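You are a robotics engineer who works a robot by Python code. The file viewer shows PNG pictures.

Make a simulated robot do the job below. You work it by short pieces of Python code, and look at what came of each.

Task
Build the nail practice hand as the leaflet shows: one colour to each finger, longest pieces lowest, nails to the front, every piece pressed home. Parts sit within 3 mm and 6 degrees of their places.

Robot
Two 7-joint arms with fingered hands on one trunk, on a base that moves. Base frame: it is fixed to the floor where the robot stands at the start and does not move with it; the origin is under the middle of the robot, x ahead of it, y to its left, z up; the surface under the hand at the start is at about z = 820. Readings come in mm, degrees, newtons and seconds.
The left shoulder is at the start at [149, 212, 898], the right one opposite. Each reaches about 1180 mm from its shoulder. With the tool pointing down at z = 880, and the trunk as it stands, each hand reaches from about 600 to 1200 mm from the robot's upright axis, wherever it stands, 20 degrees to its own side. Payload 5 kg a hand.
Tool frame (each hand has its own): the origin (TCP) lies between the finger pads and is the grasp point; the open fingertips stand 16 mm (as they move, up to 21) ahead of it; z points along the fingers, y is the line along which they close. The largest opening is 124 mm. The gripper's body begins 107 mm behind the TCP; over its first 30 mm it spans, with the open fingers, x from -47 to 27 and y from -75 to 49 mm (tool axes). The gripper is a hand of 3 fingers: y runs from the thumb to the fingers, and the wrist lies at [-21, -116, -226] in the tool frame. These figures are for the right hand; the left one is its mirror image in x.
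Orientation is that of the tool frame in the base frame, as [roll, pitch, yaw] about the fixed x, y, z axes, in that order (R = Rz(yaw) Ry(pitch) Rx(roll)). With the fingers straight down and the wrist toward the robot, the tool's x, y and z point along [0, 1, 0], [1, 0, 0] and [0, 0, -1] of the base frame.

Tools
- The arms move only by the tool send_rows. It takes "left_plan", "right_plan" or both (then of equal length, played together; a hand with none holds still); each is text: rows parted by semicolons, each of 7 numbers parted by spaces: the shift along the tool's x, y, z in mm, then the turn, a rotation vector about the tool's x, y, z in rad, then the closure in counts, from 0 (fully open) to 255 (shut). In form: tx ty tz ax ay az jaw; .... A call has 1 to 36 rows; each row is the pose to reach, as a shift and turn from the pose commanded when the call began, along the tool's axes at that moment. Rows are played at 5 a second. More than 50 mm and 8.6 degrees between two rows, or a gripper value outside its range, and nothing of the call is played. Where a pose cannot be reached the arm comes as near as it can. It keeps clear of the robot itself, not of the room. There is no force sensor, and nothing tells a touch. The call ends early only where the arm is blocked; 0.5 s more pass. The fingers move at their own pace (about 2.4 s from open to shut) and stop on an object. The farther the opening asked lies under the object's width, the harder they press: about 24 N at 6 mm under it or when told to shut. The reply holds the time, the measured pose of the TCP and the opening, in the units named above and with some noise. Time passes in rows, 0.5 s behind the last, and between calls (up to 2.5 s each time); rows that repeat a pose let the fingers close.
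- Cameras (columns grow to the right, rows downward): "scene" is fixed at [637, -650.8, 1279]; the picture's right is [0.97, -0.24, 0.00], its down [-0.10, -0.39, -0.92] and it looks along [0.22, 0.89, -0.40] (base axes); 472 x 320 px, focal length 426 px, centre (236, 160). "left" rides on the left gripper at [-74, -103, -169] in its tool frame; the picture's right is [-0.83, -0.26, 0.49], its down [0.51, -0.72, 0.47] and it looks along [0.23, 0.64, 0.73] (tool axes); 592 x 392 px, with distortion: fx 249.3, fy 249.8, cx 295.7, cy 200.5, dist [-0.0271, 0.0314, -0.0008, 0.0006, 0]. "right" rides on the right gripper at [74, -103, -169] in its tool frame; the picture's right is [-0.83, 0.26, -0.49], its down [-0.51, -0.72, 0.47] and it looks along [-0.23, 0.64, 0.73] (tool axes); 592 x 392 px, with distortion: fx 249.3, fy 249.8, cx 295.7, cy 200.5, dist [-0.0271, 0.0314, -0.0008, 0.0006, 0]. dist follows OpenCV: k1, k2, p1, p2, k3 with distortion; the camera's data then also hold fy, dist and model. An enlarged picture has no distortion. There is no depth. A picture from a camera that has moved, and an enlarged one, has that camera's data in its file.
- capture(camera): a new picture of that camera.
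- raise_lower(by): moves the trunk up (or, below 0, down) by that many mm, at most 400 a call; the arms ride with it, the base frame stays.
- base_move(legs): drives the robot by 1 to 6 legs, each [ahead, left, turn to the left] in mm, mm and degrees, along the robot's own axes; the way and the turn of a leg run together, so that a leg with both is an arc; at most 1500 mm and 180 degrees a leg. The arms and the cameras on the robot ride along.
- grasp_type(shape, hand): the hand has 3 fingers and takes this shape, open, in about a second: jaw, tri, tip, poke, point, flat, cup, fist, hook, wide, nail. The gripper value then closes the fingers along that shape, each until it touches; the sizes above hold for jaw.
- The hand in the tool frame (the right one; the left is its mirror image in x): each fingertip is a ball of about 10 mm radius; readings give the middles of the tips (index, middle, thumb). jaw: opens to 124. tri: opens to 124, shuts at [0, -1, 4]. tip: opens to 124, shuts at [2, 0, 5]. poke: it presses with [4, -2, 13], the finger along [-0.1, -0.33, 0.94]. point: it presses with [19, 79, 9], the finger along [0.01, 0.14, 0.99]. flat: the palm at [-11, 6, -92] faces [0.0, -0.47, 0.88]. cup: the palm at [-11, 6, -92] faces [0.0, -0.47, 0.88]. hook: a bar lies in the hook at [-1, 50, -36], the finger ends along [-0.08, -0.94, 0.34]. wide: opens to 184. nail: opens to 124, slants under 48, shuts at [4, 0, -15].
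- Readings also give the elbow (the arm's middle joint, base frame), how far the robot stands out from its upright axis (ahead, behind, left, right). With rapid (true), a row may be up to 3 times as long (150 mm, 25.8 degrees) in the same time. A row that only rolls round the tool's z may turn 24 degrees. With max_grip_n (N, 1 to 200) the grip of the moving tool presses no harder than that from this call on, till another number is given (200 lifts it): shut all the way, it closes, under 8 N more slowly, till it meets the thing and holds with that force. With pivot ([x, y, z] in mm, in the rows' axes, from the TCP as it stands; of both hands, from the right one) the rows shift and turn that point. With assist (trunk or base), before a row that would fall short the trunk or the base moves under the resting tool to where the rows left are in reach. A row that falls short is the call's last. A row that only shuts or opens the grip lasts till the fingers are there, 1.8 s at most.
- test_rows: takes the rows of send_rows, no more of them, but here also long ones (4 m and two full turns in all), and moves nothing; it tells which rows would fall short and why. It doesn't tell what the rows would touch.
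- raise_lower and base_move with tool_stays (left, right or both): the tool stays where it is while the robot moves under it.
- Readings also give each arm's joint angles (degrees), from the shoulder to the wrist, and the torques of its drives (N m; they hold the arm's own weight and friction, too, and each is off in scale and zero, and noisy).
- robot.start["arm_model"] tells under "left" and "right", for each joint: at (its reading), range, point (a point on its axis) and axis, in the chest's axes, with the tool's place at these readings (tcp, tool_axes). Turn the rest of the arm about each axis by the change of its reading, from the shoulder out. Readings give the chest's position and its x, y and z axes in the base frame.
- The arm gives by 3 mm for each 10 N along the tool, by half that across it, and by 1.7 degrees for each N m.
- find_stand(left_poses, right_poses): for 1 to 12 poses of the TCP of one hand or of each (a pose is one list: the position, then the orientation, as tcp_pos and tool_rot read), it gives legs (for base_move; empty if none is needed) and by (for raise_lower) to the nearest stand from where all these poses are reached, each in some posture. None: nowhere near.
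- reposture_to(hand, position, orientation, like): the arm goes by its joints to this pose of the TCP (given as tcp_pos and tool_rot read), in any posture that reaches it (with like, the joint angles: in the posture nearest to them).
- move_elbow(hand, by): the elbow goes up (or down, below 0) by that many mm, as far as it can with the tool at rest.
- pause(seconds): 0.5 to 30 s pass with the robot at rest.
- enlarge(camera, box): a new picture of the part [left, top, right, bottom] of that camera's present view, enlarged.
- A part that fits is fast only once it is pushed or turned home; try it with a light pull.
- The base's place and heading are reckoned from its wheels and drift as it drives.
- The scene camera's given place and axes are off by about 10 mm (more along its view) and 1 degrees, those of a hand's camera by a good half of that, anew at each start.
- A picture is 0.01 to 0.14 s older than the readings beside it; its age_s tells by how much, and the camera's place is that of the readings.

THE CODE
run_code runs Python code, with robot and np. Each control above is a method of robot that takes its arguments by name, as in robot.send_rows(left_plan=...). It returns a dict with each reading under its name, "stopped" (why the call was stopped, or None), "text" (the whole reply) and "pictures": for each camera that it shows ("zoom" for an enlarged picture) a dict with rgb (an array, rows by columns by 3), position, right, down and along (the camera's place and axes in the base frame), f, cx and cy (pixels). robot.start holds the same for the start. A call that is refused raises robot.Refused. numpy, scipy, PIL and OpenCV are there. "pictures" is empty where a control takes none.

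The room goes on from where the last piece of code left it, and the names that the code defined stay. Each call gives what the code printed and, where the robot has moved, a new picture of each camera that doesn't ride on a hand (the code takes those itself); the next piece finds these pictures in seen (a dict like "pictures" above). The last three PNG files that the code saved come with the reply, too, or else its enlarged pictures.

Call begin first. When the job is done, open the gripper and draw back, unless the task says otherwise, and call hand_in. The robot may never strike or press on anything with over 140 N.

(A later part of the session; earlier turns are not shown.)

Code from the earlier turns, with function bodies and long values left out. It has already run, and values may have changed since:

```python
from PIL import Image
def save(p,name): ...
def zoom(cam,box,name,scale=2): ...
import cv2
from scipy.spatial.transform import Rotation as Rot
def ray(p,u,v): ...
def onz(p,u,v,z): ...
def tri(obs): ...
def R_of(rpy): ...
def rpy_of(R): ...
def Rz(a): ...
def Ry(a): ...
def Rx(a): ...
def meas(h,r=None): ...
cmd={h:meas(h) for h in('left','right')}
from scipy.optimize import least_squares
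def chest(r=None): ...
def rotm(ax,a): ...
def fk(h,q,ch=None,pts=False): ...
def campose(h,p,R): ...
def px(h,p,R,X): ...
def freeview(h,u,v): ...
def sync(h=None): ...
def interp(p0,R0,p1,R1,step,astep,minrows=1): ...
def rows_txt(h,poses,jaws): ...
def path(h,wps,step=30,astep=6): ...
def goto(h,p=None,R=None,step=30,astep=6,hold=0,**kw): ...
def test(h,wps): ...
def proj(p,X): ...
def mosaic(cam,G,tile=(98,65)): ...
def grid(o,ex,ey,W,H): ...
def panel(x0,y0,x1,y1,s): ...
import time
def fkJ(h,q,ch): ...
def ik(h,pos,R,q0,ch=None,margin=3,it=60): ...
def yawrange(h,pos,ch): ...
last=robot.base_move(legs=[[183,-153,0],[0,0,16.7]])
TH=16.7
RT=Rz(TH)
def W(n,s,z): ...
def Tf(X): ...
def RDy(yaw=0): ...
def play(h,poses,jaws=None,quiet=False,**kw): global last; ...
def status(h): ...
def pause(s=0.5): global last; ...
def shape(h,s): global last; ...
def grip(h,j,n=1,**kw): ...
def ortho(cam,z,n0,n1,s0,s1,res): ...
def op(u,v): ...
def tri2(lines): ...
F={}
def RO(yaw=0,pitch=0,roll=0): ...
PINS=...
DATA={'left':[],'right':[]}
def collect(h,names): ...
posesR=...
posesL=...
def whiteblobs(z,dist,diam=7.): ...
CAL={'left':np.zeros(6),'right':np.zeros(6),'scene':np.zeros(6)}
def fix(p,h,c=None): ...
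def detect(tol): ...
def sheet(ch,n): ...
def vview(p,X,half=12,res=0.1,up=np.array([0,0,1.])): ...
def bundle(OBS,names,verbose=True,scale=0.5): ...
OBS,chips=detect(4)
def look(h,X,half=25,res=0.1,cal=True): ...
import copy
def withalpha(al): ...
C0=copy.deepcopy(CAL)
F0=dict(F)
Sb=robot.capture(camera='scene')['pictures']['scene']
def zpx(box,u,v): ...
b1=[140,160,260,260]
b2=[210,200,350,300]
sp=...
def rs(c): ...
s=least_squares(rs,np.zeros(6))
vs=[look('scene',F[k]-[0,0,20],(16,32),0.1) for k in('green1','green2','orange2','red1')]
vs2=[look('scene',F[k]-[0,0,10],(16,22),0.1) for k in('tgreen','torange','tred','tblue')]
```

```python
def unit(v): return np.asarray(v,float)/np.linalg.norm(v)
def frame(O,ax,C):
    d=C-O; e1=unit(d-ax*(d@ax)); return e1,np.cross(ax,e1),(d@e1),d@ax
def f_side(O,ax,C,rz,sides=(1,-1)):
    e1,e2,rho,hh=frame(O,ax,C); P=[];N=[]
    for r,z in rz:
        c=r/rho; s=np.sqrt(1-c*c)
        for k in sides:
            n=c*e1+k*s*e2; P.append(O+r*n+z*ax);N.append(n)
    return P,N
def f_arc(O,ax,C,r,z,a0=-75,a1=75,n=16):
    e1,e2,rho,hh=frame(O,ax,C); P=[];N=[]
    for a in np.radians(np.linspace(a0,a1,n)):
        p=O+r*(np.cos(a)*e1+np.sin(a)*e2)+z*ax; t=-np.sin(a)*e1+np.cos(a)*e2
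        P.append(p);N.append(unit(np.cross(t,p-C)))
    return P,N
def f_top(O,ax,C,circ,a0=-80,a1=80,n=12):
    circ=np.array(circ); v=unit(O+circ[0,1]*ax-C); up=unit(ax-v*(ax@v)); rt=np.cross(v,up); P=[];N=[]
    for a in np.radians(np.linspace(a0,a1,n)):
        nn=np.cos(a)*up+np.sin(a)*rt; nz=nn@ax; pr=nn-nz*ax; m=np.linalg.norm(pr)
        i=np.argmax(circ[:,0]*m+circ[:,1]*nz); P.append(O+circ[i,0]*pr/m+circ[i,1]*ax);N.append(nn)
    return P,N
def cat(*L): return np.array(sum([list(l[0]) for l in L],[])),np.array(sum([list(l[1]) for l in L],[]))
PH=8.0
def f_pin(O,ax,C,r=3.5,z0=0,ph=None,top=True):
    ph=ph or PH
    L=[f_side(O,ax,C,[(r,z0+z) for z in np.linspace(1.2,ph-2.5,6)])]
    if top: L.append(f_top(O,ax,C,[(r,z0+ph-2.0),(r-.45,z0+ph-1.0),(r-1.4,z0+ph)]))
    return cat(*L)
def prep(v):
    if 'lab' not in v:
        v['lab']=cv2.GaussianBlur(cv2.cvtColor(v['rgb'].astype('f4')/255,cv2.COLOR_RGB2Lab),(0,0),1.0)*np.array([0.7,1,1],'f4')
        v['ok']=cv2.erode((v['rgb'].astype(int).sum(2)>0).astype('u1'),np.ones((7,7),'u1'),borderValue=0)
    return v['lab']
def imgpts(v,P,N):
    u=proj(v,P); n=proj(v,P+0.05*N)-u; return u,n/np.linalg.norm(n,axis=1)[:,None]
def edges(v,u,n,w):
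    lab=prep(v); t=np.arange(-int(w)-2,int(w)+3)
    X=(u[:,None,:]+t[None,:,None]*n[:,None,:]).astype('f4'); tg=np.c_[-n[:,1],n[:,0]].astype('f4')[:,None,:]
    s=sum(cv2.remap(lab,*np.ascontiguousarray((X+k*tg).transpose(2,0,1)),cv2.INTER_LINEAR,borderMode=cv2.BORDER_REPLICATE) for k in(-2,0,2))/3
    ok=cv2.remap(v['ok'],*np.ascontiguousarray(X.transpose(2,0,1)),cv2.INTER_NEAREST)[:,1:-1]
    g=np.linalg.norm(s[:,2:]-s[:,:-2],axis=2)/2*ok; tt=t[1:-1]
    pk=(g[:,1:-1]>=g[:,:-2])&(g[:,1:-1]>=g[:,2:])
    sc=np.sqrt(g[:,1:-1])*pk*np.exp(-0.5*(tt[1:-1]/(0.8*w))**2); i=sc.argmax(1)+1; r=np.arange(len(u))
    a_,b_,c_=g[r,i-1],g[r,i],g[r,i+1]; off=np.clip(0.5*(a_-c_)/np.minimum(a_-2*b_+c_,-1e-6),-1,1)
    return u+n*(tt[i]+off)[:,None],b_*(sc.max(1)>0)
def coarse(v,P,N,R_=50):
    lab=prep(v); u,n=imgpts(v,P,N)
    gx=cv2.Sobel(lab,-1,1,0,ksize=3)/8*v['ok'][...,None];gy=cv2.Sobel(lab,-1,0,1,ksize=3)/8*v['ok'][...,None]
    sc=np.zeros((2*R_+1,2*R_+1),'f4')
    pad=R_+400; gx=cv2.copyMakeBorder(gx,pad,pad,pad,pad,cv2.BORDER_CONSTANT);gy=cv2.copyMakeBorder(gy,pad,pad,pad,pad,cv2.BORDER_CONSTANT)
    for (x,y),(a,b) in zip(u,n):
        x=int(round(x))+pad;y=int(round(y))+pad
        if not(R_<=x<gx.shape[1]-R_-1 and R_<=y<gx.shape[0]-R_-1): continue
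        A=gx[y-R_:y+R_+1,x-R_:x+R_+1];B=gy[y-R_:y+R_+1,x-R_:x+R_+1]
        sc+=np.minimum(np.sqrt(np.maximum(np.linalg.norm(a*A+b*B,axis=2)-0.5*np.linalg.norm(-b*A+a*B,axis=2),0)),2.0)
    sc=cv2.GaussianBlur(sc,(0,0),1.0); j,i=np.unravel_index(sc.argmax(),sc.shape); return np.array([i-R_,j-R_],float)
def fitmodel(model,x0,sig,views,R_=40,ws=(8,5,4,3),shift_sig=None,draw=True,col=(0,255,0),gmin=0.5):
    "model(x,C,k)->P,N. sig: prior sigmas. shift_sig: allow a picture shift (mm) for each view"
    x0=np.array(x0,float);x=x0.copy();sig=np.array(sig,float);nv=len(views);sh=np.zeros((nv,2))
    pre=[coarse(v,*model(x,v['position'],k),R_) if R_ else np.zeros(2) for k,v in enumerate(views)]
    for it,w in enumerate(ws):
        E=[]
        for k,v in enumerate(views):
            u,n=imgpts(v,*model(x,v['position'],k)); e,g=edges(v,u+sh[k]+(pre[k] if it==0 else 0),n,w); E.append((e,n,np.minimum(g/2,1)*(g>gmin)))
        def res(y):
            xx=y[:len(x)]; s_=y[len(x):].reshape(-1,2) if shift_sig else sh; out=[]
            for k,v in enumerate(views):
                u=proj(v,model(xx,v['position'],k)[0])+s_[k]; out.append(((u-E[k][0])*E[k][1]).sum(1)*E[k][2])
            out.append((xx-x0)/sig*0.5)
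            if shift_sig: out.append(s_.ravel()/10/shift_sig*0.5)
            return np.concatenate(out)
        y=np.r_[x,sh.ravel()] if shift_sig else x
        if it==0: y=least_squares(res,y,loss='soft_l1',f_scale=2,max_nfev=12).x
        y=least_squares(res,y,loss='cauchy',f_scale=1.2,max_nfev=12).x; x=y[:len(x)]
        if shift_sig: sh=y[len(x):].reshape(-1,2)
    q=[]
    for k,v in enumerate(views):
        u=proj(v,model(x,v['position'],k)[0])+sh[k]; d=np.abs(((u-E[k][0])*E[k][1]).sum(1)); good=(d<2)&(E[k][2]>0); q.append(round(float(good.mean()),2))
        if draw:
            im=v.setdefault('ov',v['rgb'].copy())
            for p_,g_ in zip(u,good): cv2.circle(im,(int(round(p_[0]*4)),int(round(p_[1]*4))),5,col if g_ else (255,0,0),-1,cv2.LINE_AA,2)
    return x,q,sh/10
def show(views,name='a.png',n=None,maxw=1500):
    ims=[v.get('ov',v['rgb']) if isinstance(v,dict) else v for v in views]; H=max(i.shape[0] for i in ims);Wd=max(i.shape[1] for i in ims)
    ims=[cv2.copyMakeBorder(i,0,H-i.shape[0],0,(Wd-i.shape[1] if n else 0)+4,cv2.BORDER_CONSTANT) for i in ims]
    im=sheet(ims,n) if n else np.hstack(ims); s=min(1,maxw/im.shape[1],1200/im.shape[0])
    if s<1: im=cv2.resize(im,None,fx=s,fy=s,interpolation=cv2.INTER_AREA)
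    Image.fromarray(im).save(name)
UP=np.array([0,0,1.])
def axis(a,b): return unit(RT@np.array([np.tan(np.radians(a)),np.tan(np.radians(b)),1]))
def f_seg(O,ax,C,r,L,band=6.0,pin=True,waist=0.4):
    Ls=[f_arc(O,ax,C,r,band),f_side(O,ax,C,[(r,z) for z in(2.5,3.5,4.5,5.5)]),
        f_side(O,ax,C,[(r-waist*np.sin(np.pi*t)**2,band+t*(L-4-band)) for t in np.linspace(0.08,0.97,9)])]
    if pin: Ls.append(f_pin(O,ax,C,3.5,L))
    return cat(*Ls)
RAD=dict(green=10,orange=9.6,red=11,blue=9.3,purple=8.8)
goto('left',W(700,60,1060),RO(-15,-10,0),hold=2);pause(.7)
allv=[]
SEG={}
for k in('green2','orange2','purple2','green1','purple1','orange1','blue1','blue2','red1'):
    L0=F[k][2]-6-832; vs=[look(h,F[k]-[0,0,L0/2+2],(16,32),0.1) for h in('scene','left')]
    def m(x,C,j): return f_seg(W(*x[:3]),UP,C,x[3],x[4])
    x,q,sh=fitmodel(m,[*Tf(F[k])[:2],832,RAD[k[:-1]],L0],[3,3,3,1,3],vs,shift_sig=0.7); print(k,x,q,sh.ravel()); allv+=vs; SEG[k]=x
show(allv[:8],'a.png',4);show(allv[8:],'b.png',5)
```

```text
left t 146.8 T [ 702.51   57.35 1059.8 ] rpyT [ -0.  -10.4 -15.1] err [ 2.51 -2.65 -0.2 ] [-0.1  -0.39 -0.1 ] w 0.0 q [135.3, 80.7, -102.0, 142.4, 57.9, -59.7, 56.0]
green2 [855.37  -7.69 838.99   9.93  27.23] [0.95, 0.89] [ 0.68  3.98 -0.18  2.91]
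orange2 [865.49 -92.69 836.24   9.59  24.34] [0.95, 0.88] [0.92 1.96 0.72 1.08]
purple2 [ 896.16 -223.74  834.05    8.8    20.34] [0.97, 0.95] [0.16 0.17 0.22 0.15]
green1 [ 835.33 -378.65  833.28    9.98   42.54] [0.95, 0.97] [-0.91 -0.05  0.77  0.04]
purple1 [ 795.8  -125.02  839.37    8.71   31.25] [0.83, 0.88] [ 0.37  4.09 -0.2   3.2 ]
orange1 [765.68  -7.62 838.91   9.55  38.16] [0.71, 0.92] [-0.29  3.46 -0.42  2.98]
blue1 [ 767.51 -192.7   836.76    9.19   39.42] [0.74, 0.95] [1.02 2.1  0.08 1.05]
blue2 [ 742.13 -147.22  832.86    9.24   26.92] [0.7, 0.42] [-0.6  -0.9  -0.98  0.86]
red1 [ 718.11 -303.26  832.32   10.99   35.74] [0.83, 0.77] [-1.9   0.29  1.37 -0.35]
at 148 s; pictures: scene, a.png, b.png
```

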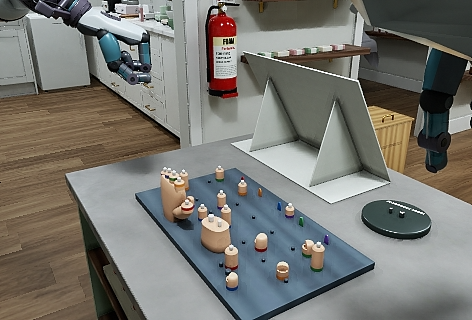

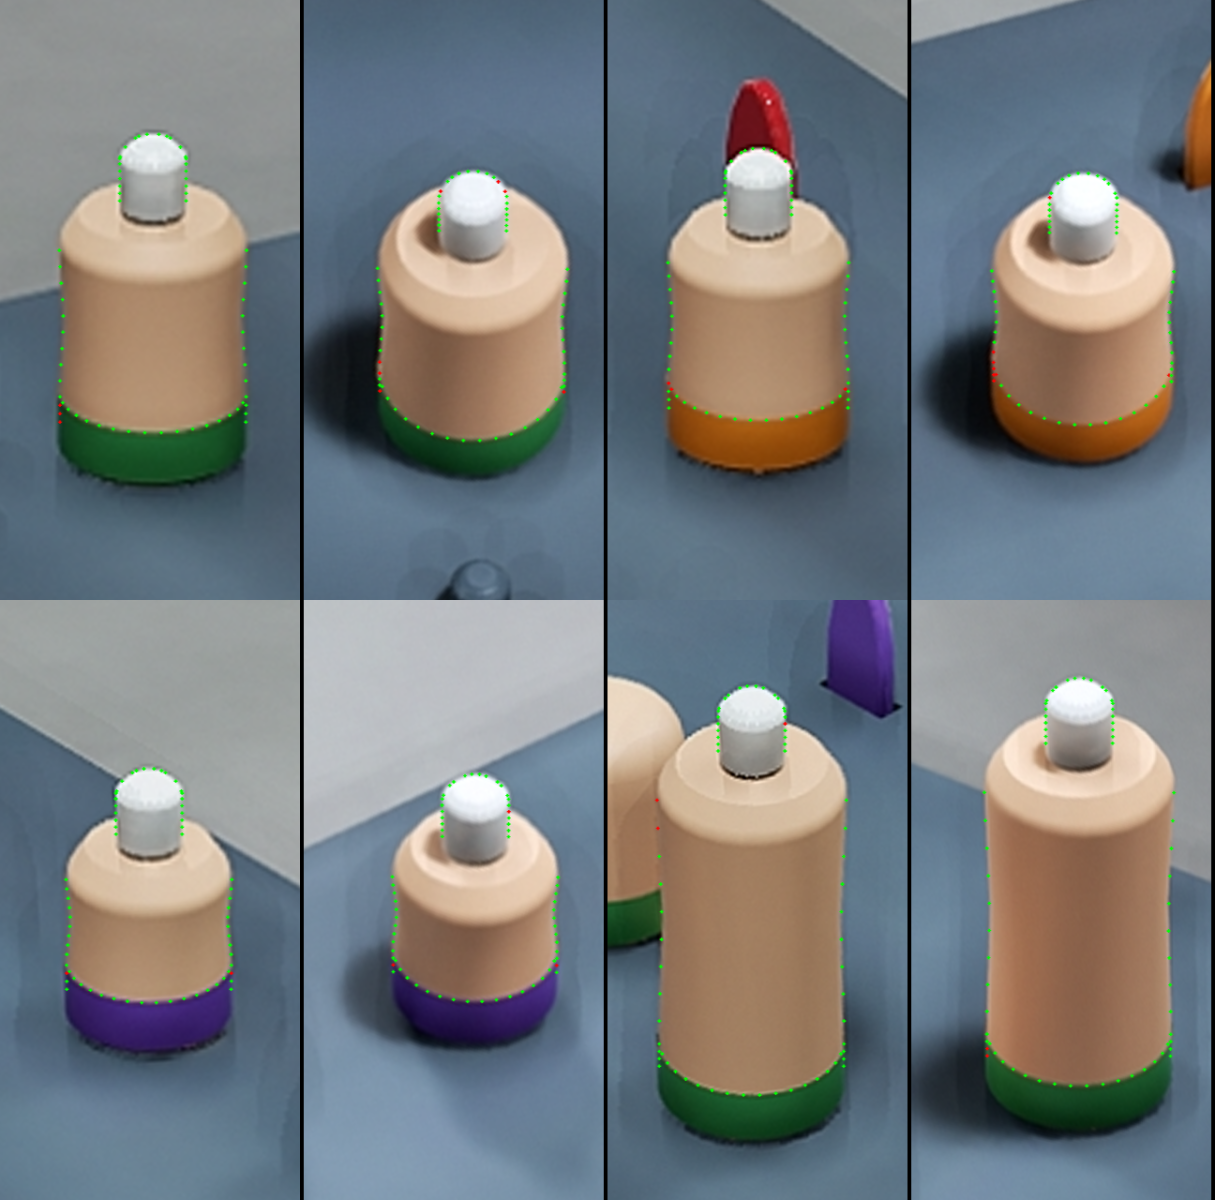

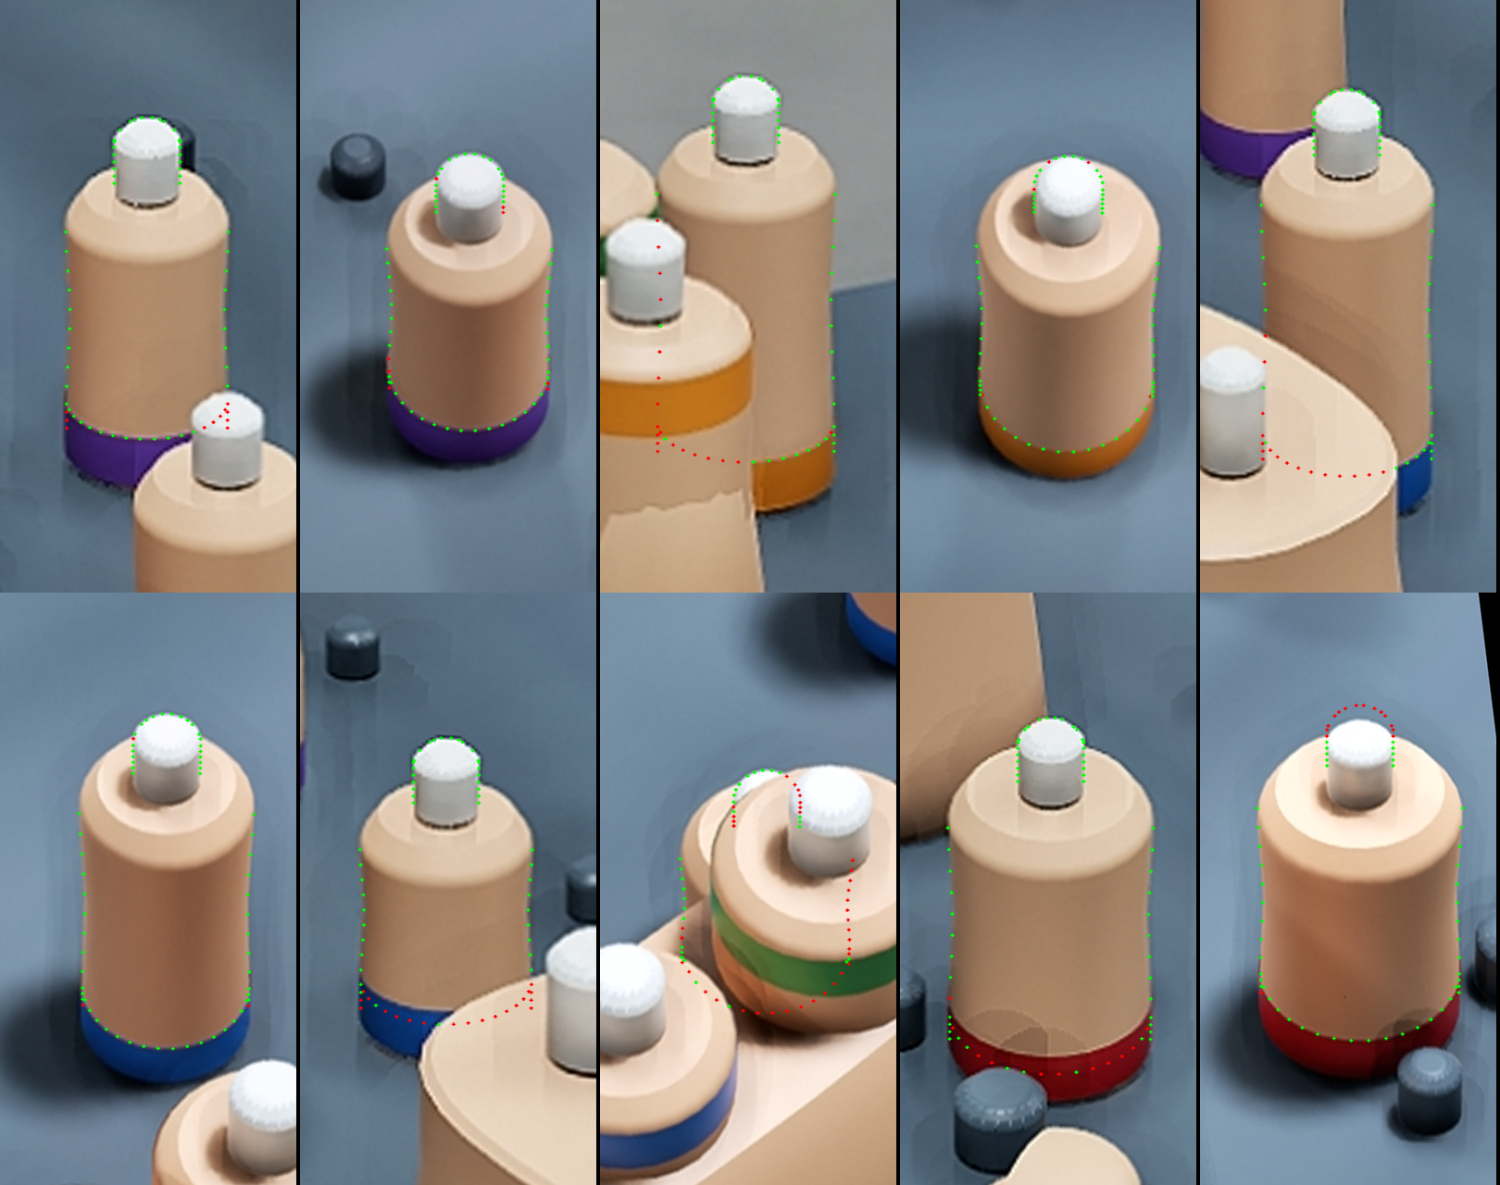

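```python
def fitmodel(model,x0,sig,views,R_=40,ws=(8,6,4,3,3),shift_sig=None,draw=True,col=(0,255,0),gmin=0.5):
    x0=np.array(x0,float);x=x0.copy();sig=np.array(sig,float);nv=len(views);sh=np.zeros((nv,2));nx=len(x)
    pre=[coarse(v,*model(x,v['position'],k),R_) if R_ else np.zeros(2) for k,v in enumerate(views)]
    S=np.r_[sig,np.full(2*nv,shift_sig*10 if shift_sig else 1e-4)]; y0=np.r_[x0,np.zeros(2*nv)]
    for it,w in enumerate(ws):
        E=[];Js=[];r0=[];wt=[]
        for k,v in enumerate(views):
            ub,n=imgpts(v,*model(x,v['position'],k)); e,g=edges(v,ub+sh[k]+(pre[k] if it==0 else 0),n,w); E.append((e,n,np.minimum(g/2,1)*(g>gmin)))
            J=np.zeros((len(ub),nx+2*nv))
            for i in range(nx):
                xx=x.copy();xx[i]+=0.02; J[:,i]=((proj(v,model(xx,v['position'],k)[0])-ub)*n).sum(1)/0.02
            J[:,nx+2*k:nx+2*k+2]=n; Js.append(J); r0.append(((ub+sh[k]-e)*n).sum(1)); wt.append(E[-1][2])
        J=np.vstack(Js);r0=np.concatenate(r0);wt=np.concatenate(wt); y=np.r_[x,sh.ravel()]; dy=np.zeros(len(y))
        for c in ((1e3,8,4,2,1.5,1.5) if it==0 else (3,2,1.2,1.2,1.2)):
            r=r0+J@dy; ww=wt/(1+(r/c)**2)**(2 if c<2 else 1)/1.5**2
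            dy=np.linalg.solve(J.T@(J*ww[:,None])+np.diag(1/S**2),-J.T@(ww*r0)-(y-y0)/S**2)
        y=y+dy;x=y[:nx];sh=y[nx:].reshape(-1,2)
    q=[]
    for k,v in enumerate(views):
        u=proj(v,model(x,v['position'],k)[0])+sh[k]; d=np.abs(((u-E[k][0])*E[k][1]).sum(1)); good=(d<2)&(E[k][2]>0); q.append(round(float(good.mean()),2))
        if draw:
            im=v.setdefault('ov',v['rgb'].copy())
            for p_,g_ in zip(u,good): cv2.circle(im,(int(round(p_[0]*4)),int(round(p_[1]*4))),5,col if g_ else (255,0,0),-1,cv2.LINE_AA,2)
    return x,q,sh/10
goto('left',W(720,200,1150),RO(0),hold=1)
for p,o in (((800,-330,1040),(0,0,0)),((820,-120,1030),(-60,0,0)),((780,-130,1030),(-100,0,0)),((760,-130,1020),(-135,0,0)),((740,-130,1020),(-169,0,0)),((740,-220,1000),(-169,0,0))):
    goto('right',W(*p),RO(*o),hold=2,quiet=True,astep=5); pause(0.7); status('right'); print(collect('right',PINS)); posesR.append((p,o))
save(DATA['right'][-1]['base'],'a.png')
```

```text
left t 149.3 T [ 718.64  200.55 1151.9 ] rpyT [-0.3 -0.2 -0.1] err [-1.36  0.55  1.9 ] [-0.3 -0.2 -0.1] w 0.0 q [140.6, 84.9, -91.7, 127.9, 79.1, -77.4, 43.7]
right t 152.5 T [ 798.05 -330.99 1040.  ] rpyT [ 0.  -0.3 -0. ] err [-1.95 -0.99  0.  ] [-0.  -0.3  0. ] w 48.8 q [142.1, 52.0, -111.1, 127.3, -117.5, 71.2, -97.7]
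(9, 10)
right t 156.3 T [ 820.35 -120.94 1031.1 ] rpyT [  0.1  -0.1 -59.9] err [ 0.35 -0.94  1.1 ] [-0.04 -0.14  0.1 ] w 48.8 q [140.3, 9.4, -111.1, 99.3, -91.8, 100.9, -35.1]
(3, 4)
right t 159.4 T [ 781.02 -131.27 1028.2 ] rpyT [  0.3   0.1 -99.7] err [ 1.02 -1.27 -1.8 ] [ 0.05 -0.31  0.3 ] w 48.8 q [140.7, 5.9, -113.8, 92.2, -68.5, 106.3, -2.0]
(6, 9)
right t 162.0 T [ 759.52 -128.47 1019.9 ] rpyT [  -0.3    0.  -135.1] err [-0.48  1.53 -0.1 ] [ 0.21  0.21 -0.1 ] w 48.8 q [138.6, 6.9, -114.3, 86.5, -50.7, 104.2, 26.4]
(7, 11)
right t 164.8 T [ 740.93 -130.21 1021.3 ] rpyT [   0.1    0.1 -168.9] err [ 0.93 -0.21  1.3 ] [-0.08 -0.12  0.1 ] w 48.8 q [139.2, 11.9, -115.5, 87.8, -37.4, 93.0, 52.8]
(5, 9)
right t 166.9 T [ 740.66 -218.14  999.1 ] rpyT [   0.1    0.1 -168.9] err [ 0.66  1.86 -0.9 ] [-0.08 -0.12  0.1 ] w 48.8 q [139.8, 20.7, -119.2, 94.5, -41.1, 91.9, 49.3]
(4, 5)
at 167 s; pictures: scene, a.png
```

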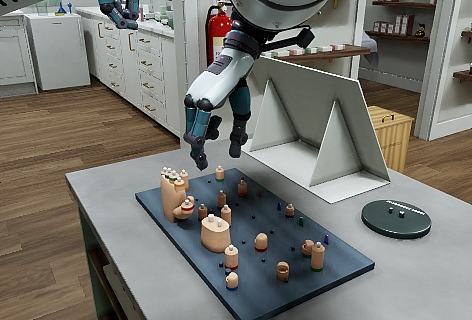

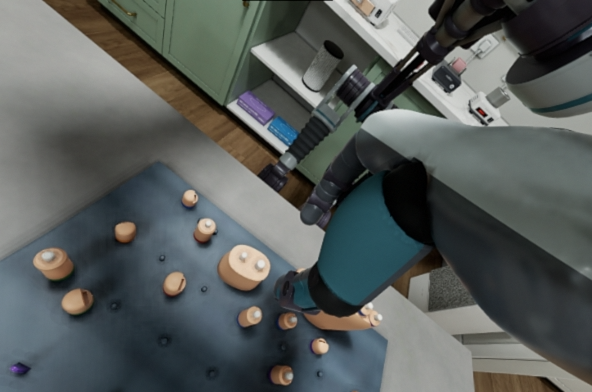

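```python
LEN=dict(green1=42.5,green2=27.2,orange1=38.2,orange2=24.3,blue1=39.4,blue2=25.3,purple1=31.3,purple2=20.3,red1=33.5)
RAD=dict(green=10,orange=9.6,red=11,blue=9.25,purple=8.75)
for k in PINS: F[k]=F[k]+[0,0,2.5]
def pinmodel(k):
    if k in LEN: return lambda X,C: f_seg(X-UP*(LEN[k]+PH),UP,C,RAD[k[:-1]],LEN[k])
    if k=='wbig': return lambda X,C: f_pin(X-UP*12,UP,C,5.0,0,12)
    if k=='wsmall': return lambda X,C: f_pin(X-UP*12,UP,C,3.5,0,12)
    return lambda X,C: f_pin(X-UP*PH,UP,C)
DATA['scene']=[dict(tiles=[(look('scene',F[k]-[0,0,15],(16,30))['zoom'],[k]) for k in PINS])]
def detect2():
    OBS=[];ch=[]
    for h in DATA:
        for i,D in enumerate(DATA[h]):
            for z,cov in D['tiles']:
                zf=fix(z,h)
                for k in cov:
                    if k not in PINS: continue
                    v=vview(zf,F[k]-[0,0,LEN.get(k,0)*0.45+4],(16,28 if k in LEN else 16),0.1); pm=pinmodel(k)
                    x,q,sh=fitmodel(lambda x,C,j:pm(F[k],C),[0],[1],[v],R_=30,shift_sig=10)
                    if q[0]>0.7:
                        uv=proj(v,F[k])+sh[0]*10; o,d=ray(v,*uv); OBS.append((h,i,k,z,proj(zf,o+300*d))); ch.append(cv2.getRectSubPix(v['ov'],(160,160),tuple(map(float,uv+[0,40]))))
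    return OBS,ch
HS=['left','right','scene']
def bundle2(OBS,names):
    idx={k:i for i,k in enumerate(names)}; pre=[]; poses=sorted({(o[0],o[1]) for o in OBS}); pi=np.array([poses.index((o[0],o[1])) for o in OBS])
    for h,i,k,z,uv in OBS:
        z0=fix(z,h,np.zeros(6)); Rc=np.array([z0['right'],z0['down'],z0['along']]).T
        pre.append((z0['position'],Rc,unit([(uv[0]-z['cx'])/z['f'],(uv[1]-z['cy'])/z['f'],1])))
    O=np.array([p[0] for p in pre]);RC=np.array([p[1] for p in pre]);Dd=np.array([p[2] for p in pre]);hi=np.array([HS.index(o[0]) for o in OBS]);ki=np.array([idx[o[2]] for o in OBS]);nf=len(names)*3
    def err(x):
        c=x[:18].reshape(3,6);X=x[18:18+nf].reshape(-1,3)[ki];pp=x[18+nf:].reshape(-1,6)
        Rr=Rot.from_rotvec(np.radians(c[:,3:])).as_matrix()[hi]; Rp_=Rot.from_rotvec(np.radians(pp[:,3:])).as_matrix()[pi]
        o=O+np.einsum('nij,nj->ni',RC,c[hi,:3])+pp[pi,:3]; d=np.einsum('nli,nij,njk,nk->nl',Rp_,RC,Rr,Dd)
        v=X-o; return (v-d*(v*d).sum(1)[:,None]),pp
    def res(x):
        e,pp=err(x); n=np.linalg.norm(e,axis=1)/0.15; return np.r_[(e/0.15/((1+n*n/4)**0.35)[:,None]).ravel(),(pp/[.6,.6,.6,.08,.08,.08]).ravel()]
    x0=np.r_[CAL['left'],CAL['right'],CAL['scene'],np.array([F[k] for k in names]).ravel(),np.zeros(6*len(poses))]
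    s=least_squares(res,x0,max_nfev=40); cov=np.sqrt(np.diag(np.linalg.inv(s.jac.T@s.jac)))
    for j,h in enumerate(HS): CAL[h]=s.x[6*j:6*j+6]; print(h,CAL[h],cov[6*j:6*j+6])
    for k in names: F[k]=s.x[18+3*idx[k]:21+3*idx[k]]
    e,pp=err(s.x); n=np.linalg.norm(e,axis=1); print('median',np.median(n),'90%',np.percentile(n,90),'pose rms',np.sqrt((pp**2).mean(0)),'pt sigma',cov[18:21])
    return e,pp,poses
t0=time.time();OBS,chips=detect2(); print(len(OBS),time.time()-t0)
e,pp,poses=bundle2(OBS,PINS)
for k in PINS: print(k,Tf(F[k]),round(F[k][2]-PH-LEN.get(k,0),2))
show(chips[::4],'a.png',10)
```

```text
275 40.574981927871704
left [-5.05 -1.14 -8.11  0.14 -0.07  0.23] [0.57 0.47 0.73 0.06 0.05 0.06]
right [ 0.    6.63  2.01  0.09 -0.46 -0.34] [0.46 0.4  0.73 0.05 0.05 0.06]
scene [ 4.72 -3.6   6.95  0.04 -0.14  0.19] [1.19 1.15 1.55 0.1  0.11 0.1 ]
median 0.059057318570169416 90% 0.12826206894036063 pose rms [0.39 0.37 0.4  0.03 0.04 0.04] pt sigma [0.31 0.39 0.62]
green2 [856.51  -5.89 868.99] 833.79
orange2 [866.53 -91.88 866.13] 833.83
purple2 [ 896.84 -222.22  861.97] 833.67
green1 [ 835.1  -376.83  884.29] 833.79
purple1 [ 796.86 -123.14  873.03] 833.73
orange1 [765.95  -5.34 879.83] 833.63
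blue1 [ 768.96 -191.7   881.45] 834.05
blue2 [ 742.77 -144.06  867.18] 833.88
red1 [ 717.2  -301.04  875.64] 834.14
wbig [ 722.75 -220.76  889.71] 881.71
wsmall [ 727.33 -243.34  889.79] 881.79
pred [ 701.41 -166.75  899.84] 891.84
porange [ 700.95 -136.72  933.93] 925.93
pgreen [ 700.6  -114.2   937.88] 929.88
pblue [700.22 -91.16 933.79] 925.79
at 167 s; pictures: a.png
```

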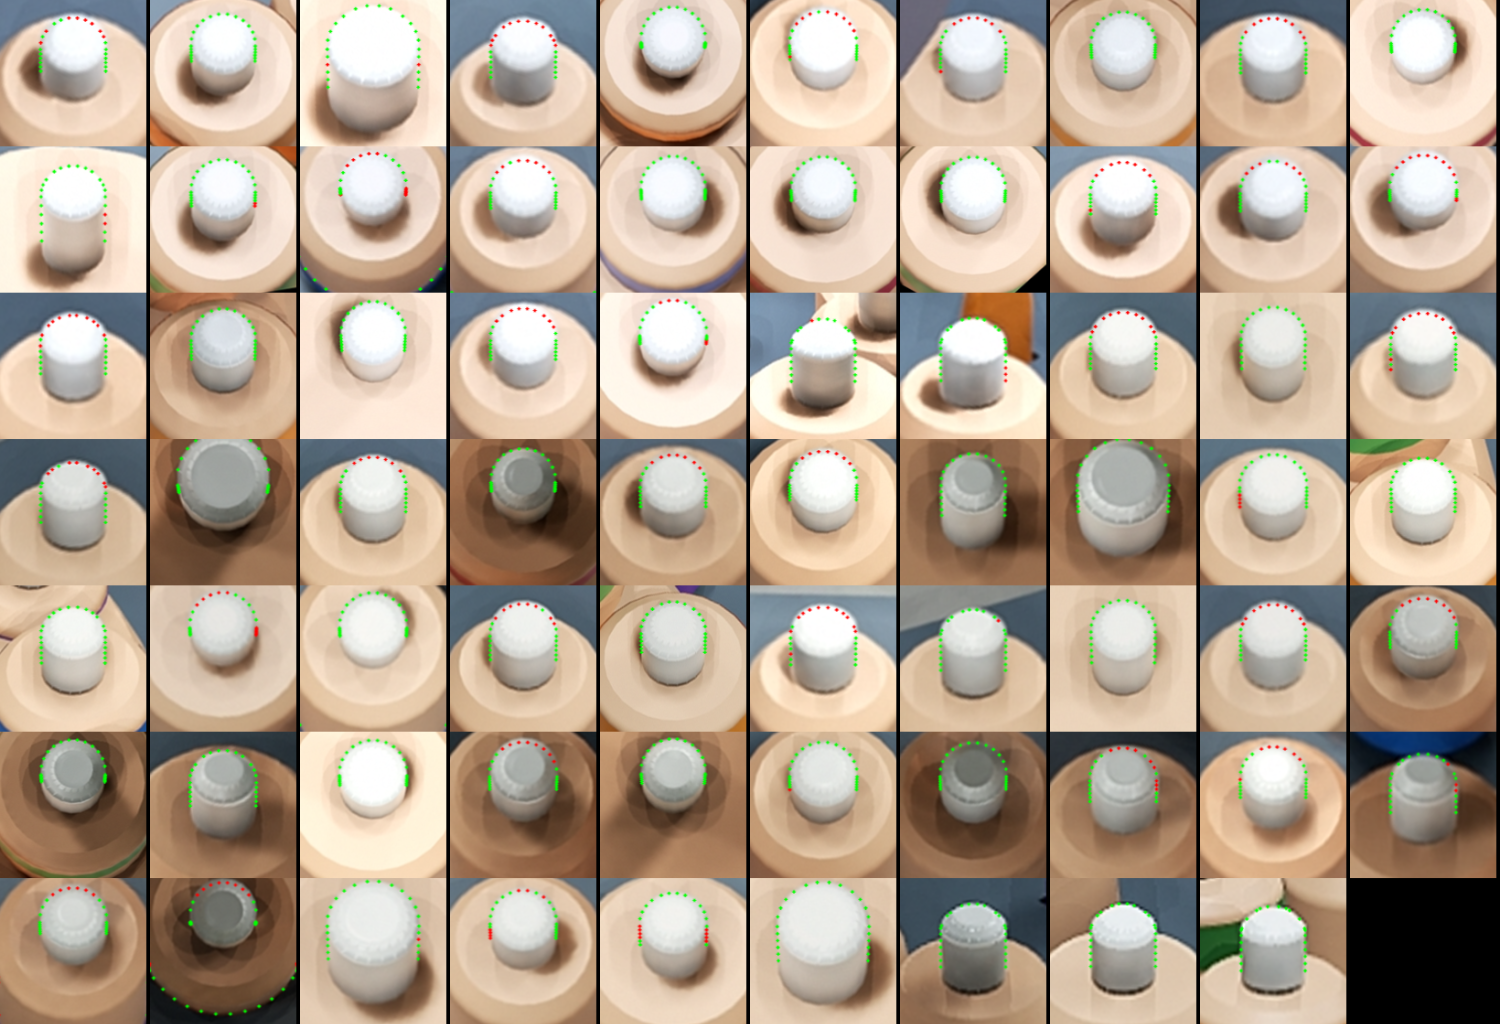

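```python
import pickle; pickle.dump((CAL,F),open('cal.pkl','wb'))
ZT=833.8
def plane(h,X,half,res=0.1,yaw=0):
    "top view of the level plane through X (up = table n turned by yaw)"
    v=look(h,X,half*1.15); z=fix(v['zoom'],h); Rr=Rz(TH+yaw); n=int(2*half/res)
    G=grid(X+Rr@np.array([half,half,0.]),Rr@np.array([0,-res,0.]),Rr@np.array([-res,0,0.]),n,n); w=proj(z,G)
    im=cv2.remap(z['rgb'],w[...,0].astype('f4'),w[...,1].astype('f4'),cv2.INTER_CUBIC)
    for t in range(0,n,int(10/res)):
        o_=int((half%10)/res)
        for u in range(0,n,int(10/res)): cv2.circle(im,(t+o_,u+o_),1,(255,0,0),-1)
    cv2.drawMarker(im,(n//2,n//2),(255,0,0),cv2.MARKER_CROSS,12); return im
WC=(F['wbig']+F['wsmall'])/2; d=Tf(F['wbig']-F['wsmall']); WYAW=np.degrees(np.arctan2(-d[0],d[1])); print(Tf(WC),WYAW,np.linalg.norm(d))
ims=[plane('right',WC-[0,0,12],40,0.15,WYAW),plane('scene',WC-[0,0,12],40,0.15,WYAW),look('scene',WC-[0,0,28],(40,40),0.15)['rgb'],look('right',WC-[0,0,28],(40,40),0.15)['rgb'],look('scene',W(1083,-330,840),(25,25),0.1)['rgb'],look('left',W(1083,-330,840),(25,25),0.1)['rgb']]
show(ims,'a.png',3)
```

```text
[ 725.04 -232.05  889.75] 11.468444856490889 23.03478183214274
at 167 s; pictures: a.png
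```

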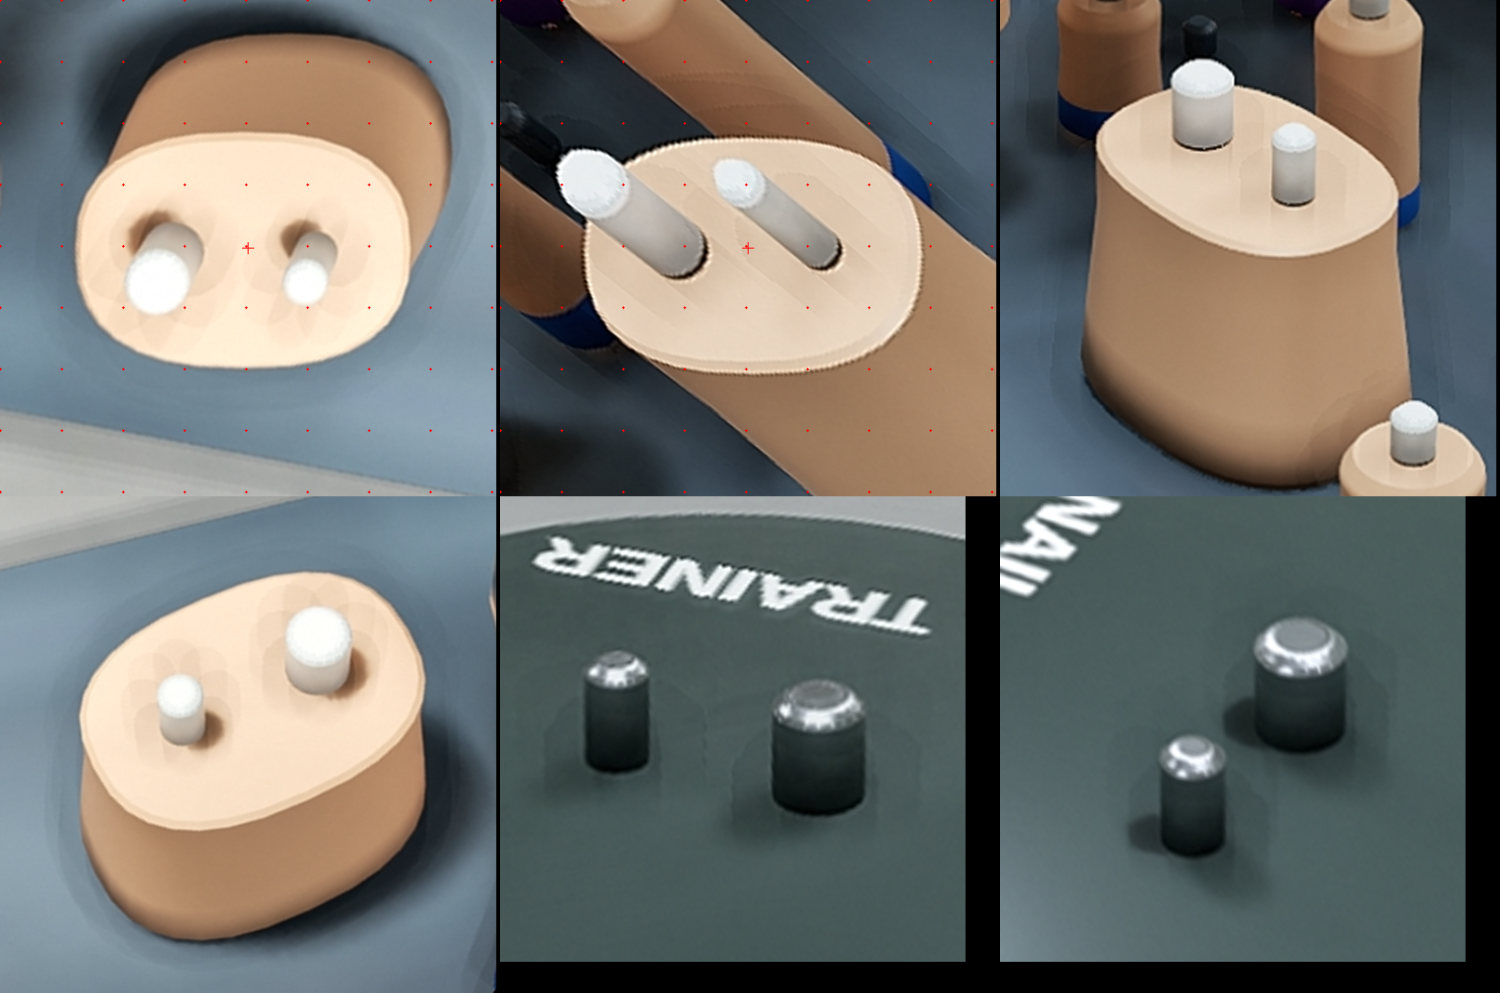

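```python
def pair(x):
    c=W(*x[:3]); e=W(-np.sin(np.radians(x[3])),np.cos(np.radians(x[3])),0); return c-e*11.5,c+e*11.5,e   # big, small (x = centre at the pins' foot, yaw)
def m_pair(x,C,k,ax=UP):
    b,s,e=pair(x); return cat(f_pin(b,ax,C,5,0,12),f_pin(s,ax,C,3.5,0,12))
vs=[look(h,W(1083,-330,840),(25,20)) for h in('scene','left')]
DISC,q,sh=fitmodel(m_pair,[1083,-330,834,14],[5,5,5,5],vs,shift_sig=0.7); print(DISC,q,sh); show(vs,'a.png')
def fine(h,p,R=None,tol=0.5,n=3,step=30,astep=5,quiet=False,**kw):
    R=cmd[h][1] if R is None else R; p=np.array(p,float)
    pm,Rm=meas(h); off=cmd[h][0]-pm if np.linalg.norm(p-pm)<120 else np.zeros(3)
    goto(h,p+off,R,step=step,astep=astep,hold=1,quiet=True,**kw)
    for i in range(n):
        pause(0.5); pm,Rm=meas(h); e=p-pm
        if np.linalg.norm(e)<tol: break
        goto(h,cmd[h][0]+e,None,hold=1,quiet=True)
    pm,Rm=meas(h)
    if not quiet: print(h,'at',Tf(pm),'miss',Tf(pm-p),'rot',Tf(np.degrees(Rot.from_matrix(Rm@R.T).as_rotvec())),'w',last[h+'_grip_width'],'n',i)
def rel(h,d,step=4,hold=1,**kw):
    return goto(h,cmd[h][0]+W(*d),None,step=step,hold=hold,**kw)
def width2j(w): return float(np.clip(255*(1-w/124.),0,255))
shape('right','tri'); grip('right',width2j(60),2); print(last['right_grip_width'],last['right_fingertips'])
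Rw=RO(WYAW-180)
fine('right',np.r_[WC[:2],915],Rw)
show([look('scene',WC+[0,0,5],(60,60),0.2),look('right',WC-[0,0,10],(60,60),0.2),look('left',WC+[0,0,5],(60,60),0.2)],'b.png')
```

```text
[1080.62 -329.64  834.68   15.8 ] [0.81, 0.85] [[ 0.04 -0.29]
 [ 0.16  0.25]]
60.3 [[11.9, 40.0, 5.6], [-13.6, 40.9, 4.8], [0.8, -41.1, 4.1]]
right at [ 724.66 -231.09  915.8 ] miss [-0.38  0.97  0.8 ] rot [-0.2  -0.04  0.13] w 60.1 n 2
at 174 s; pictures: scene, a.png, b.png
```

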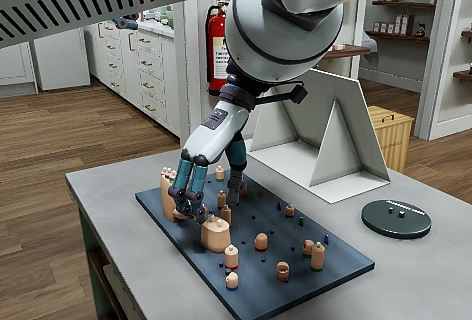

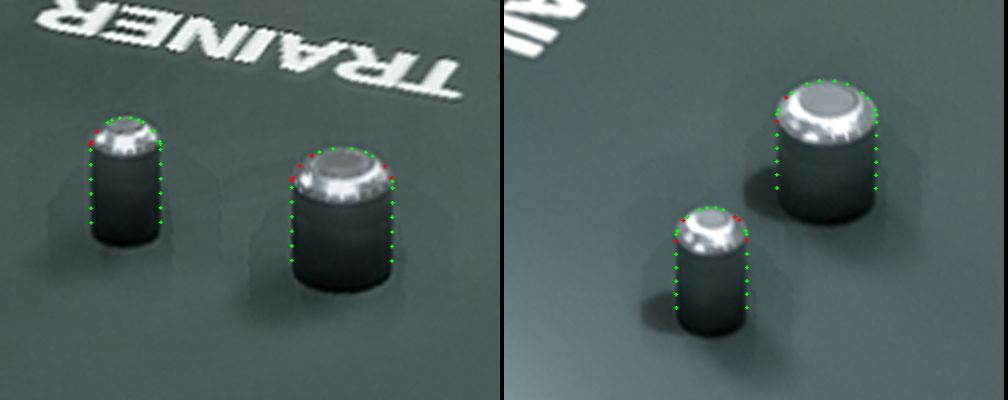

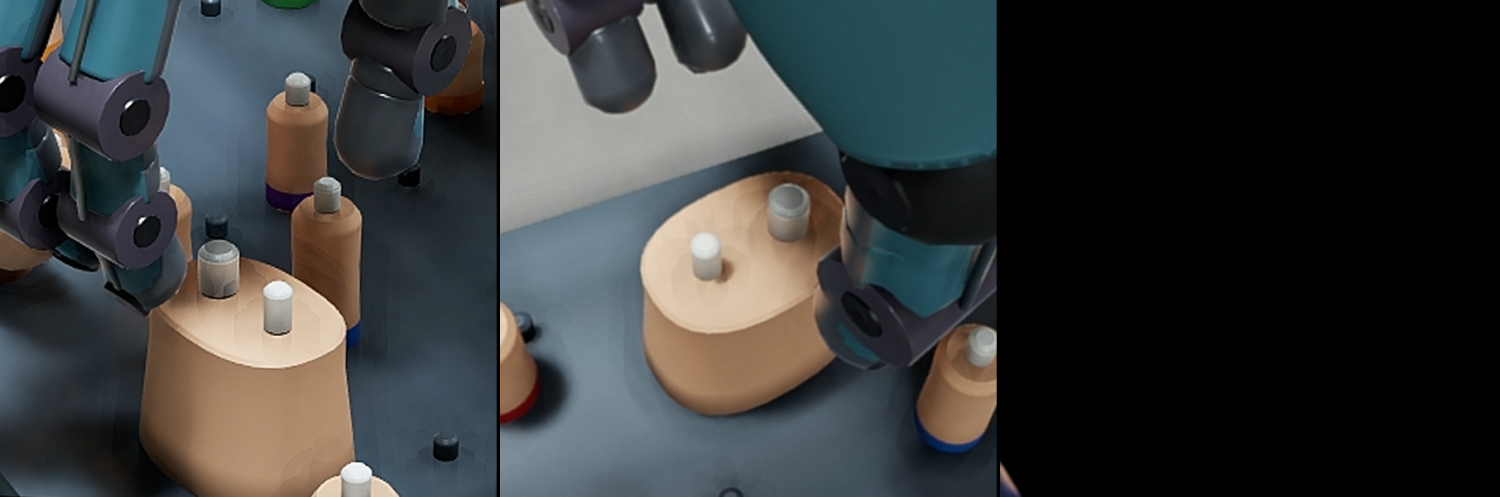

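```python
goto('right',cmd['right'][0]+[0,0,871-meas('right')[0][2]],None,step=6,hold=2)
grip('right',255,3,max_grip_n=20); print(last['right_grip_width'],last['right_fingertips']); status('right')
show([look('scene',WC+[0,0,-15],(60,60),0.2),look('right',WC-[0,0,15],(60,60),0.2)],'b.png')
```

```text
right t 176.4 T [ 725.23 -231.26  870.6 ] rpyT [   0.2   -0.  -168.4] err [ 1.06 -0.7  -0.5 ] [-0.2  -0.04  0.13] w 60.1 q [131.0, 20.1, -123.9, 95.3, -48.4, 83.3, 47.8]
30.0 [[12.5, 24.4, 5.3], [-12.6, 24.2, 4.3], [-0.8, -28.4, 4.2]]
right t 178.4 T [ 724.92 -231.27  870.4 ] rpyT [   0.2   -0.  -168.4] err [ 0.74 -0.71 -0.7 ] [-0.2  -0.04  0.13] w 30.0 q [131.0, 20.1, -123.9, 95.3, -48.4, 83.2, 47.8]
at 178 s; pictures: scene, b.png
```

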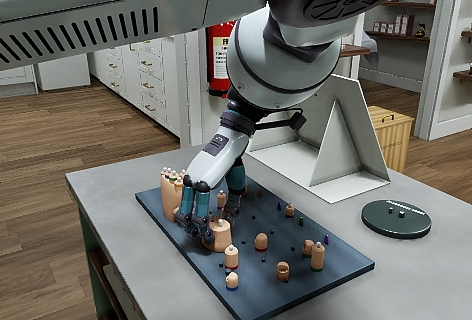

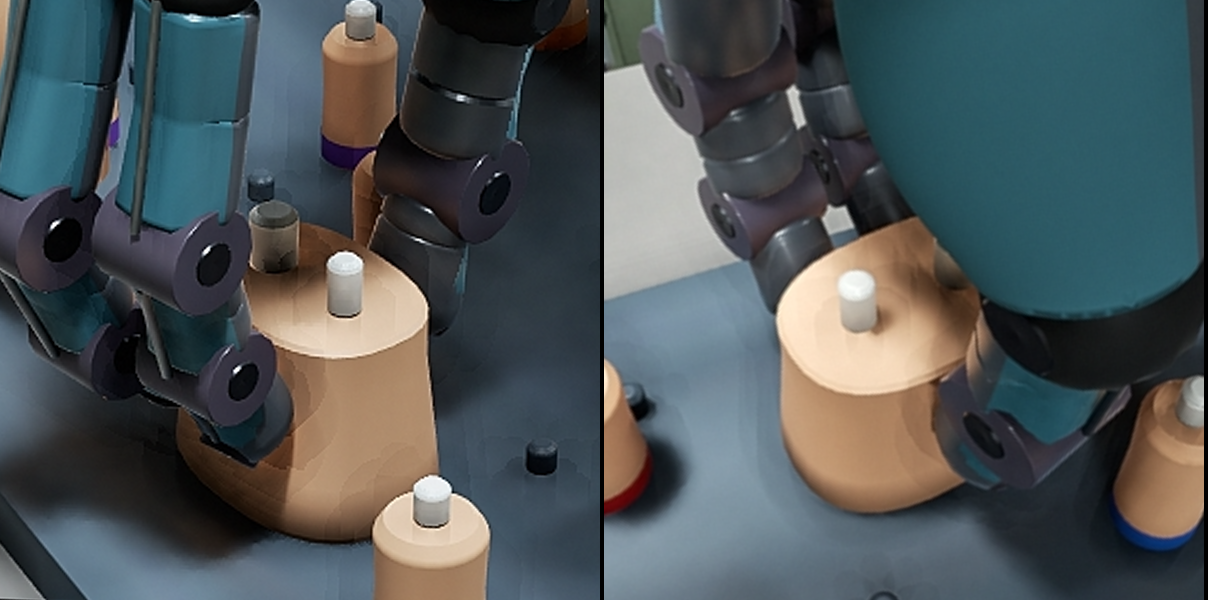

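```python
rel('right',(0,0,14),step=2.5); print(last['right_fingertips'])
v1=look('scene',WC+[0,0,-15],(60,60),0.2)
rel('right',(0,0,100),step=12); print(last['right_fingertips'])
show([v1,look('scene',WC+[0,0,85],(60,60),0.2),plane('scene',np.r_[WC[:2],ZT],30,0.1,WYAW)],'b.png')
```

```text
right t 180.1 T [ 724.17 -231.67  885.7 ] rpyT [   0.2   -0.  -168.4] err [-0.   -1.11  0.6 ] [-0.2  -0.04  0.13] w 29.9 q [132.1, 20.6, -123.3, 96.1, -47.8, 84.1, 48.3]
[[12.5, 24.4, 5.3], [-12.6, 24.2, 4.3], [-0.8, -28.4, 4.2]]
right t 182.2 T [ 724.   -232.24  986.6 ] rpyT [   0.2    0.1 -168.5] err [-0.17 -1.69  1.5 ] [-0.18 -0.14  0.03] w 31.3 q [138.9, 22.7, -119.4, 97.9, -42.8, 90.5, 50.1]
[[12.1, 25.1, 4.5], [-12.0, 24.1, 5.1], [1.4, -28.3, 2.9]]
at 182 s; pictures: scene, b.png
```

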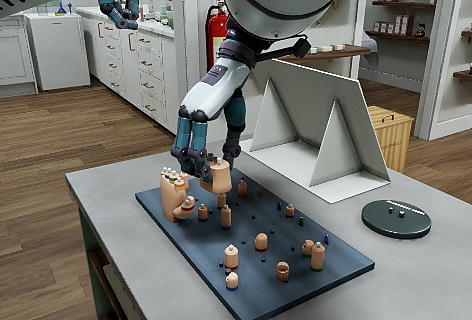

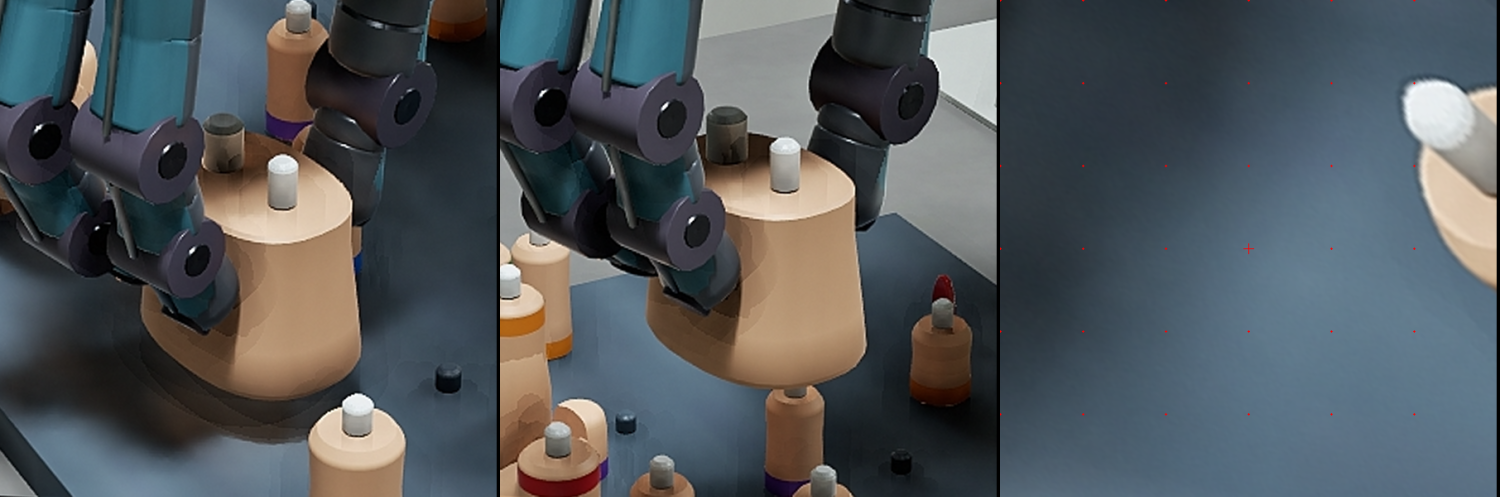

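```python
rel('right',(0,0,60),step=15,quiet=True)
play('right',path('right',[(W(760,-240,1060),RO(-100)),(W(820,-280,1120),RO(-40)),(W(880,-300,1260),RO(15.8))],step=20,astep=4)); pause(.5)
print(last['right_grip_width'],last['right_fingertips'])
tg=W(880,-300,1225)
for p,o in (((830,0,1080),(-20,-50,0)),((850,-20,1100),(-25,-55,10)),((850,-20,1100),(-30,-50,20))):
    q,e=ik('left',W(*p),RO(*o),last['left_joint angles']); print(e,q.round(),px('left',W(*p),RO(*o),tg),Tf(campose('left',W(*p),RO(*o))[0]))
```

```text
right t 193.8 T [ 879.2  -298.85 1260.3 ] rpyT [-0.1 -0.1 15.9] err [-0.8   1.15  0.3 ] [-0.07 -0.12  0.1 ] w 31.3 q [150.0, 44.9, -98.6, 104.3, -91.5, 71.5, -133.2]
31.3 [[12.1, 25.1, 4.5], [-12.0, 24.1, 5.1], [1.4, -28.3, 2.9]]
0.044355740223895795 [113.  74. -98. 135. -15. -42.  99.] [440.88   3.83 293.65] [ 620.82   -2.61 1109.73]
0.0718624772404054 [113.  69. -98. 135. -20. -50.  96.] [435.39   4.41 272.35] [ 639.24  -34.51 1103.72]
0.032035603256447366 [116.  67. -99. 136. -12. -55.  85.] [407.75 -27.54 258.33] [ 640.43  -46.04 1106.91]
at 194 s; pictures: scene
```

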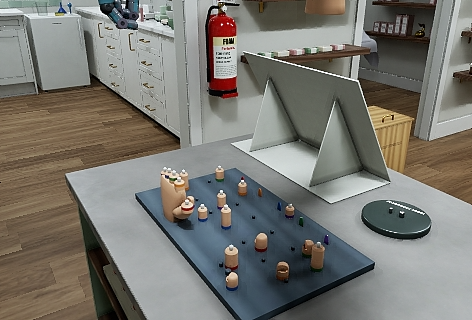

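```python
goto('right',W(880,-290,1250),RO(10,0,25),astep=4)
pm,Rm=meas('right'); tg=pm+Rm[:,2]*37
P_,R_l=W(860,-30,1090),RO(-30,-55,0); print(px('left',P_,R_l,tg))
test('left',[(P_,R_l)])
goto('left',P_,R_l,astep=5,hold=2);pause(.5)
v=look('left',tg,(50,45),0.12); save(robot.capture(camera='left')['pictures']['left'],'l.png'); show([v],'a.png')
```

```text
right t 196.1 T [ 878.46 -289.86 1249.8 ] rpyT [25.1   0.09  9.84] err [-1.54  0.14 -0.2 ] [ 0.08  0.11 -0.16] w 31.3 q [141.8, 52.5, -93.7, 105.7, -84.7, 58.6, -123.6]
[406.98  58.06 303.84]
every row is in reach
left fingertips at the last pose, as now bent (base frame): [[771.0, 224.0, 1127.0], [774.0, 246.0, 1124.0], [819.0, 194.0, 1121.0]]
left t 199.4 T [ 857.01  -29.72 1090.5 ] rpyT [ -0.17 -55.1  -29.76] err [-2.99  0.28  0.5 ] [-0.14 -0.04  0.1 ] w 0.0 q [103.5, 71.3, -87.5, 128.4, -27.0, -28.0, 107.2]
at 200 s; pictures: scene, l.png, a.png
```

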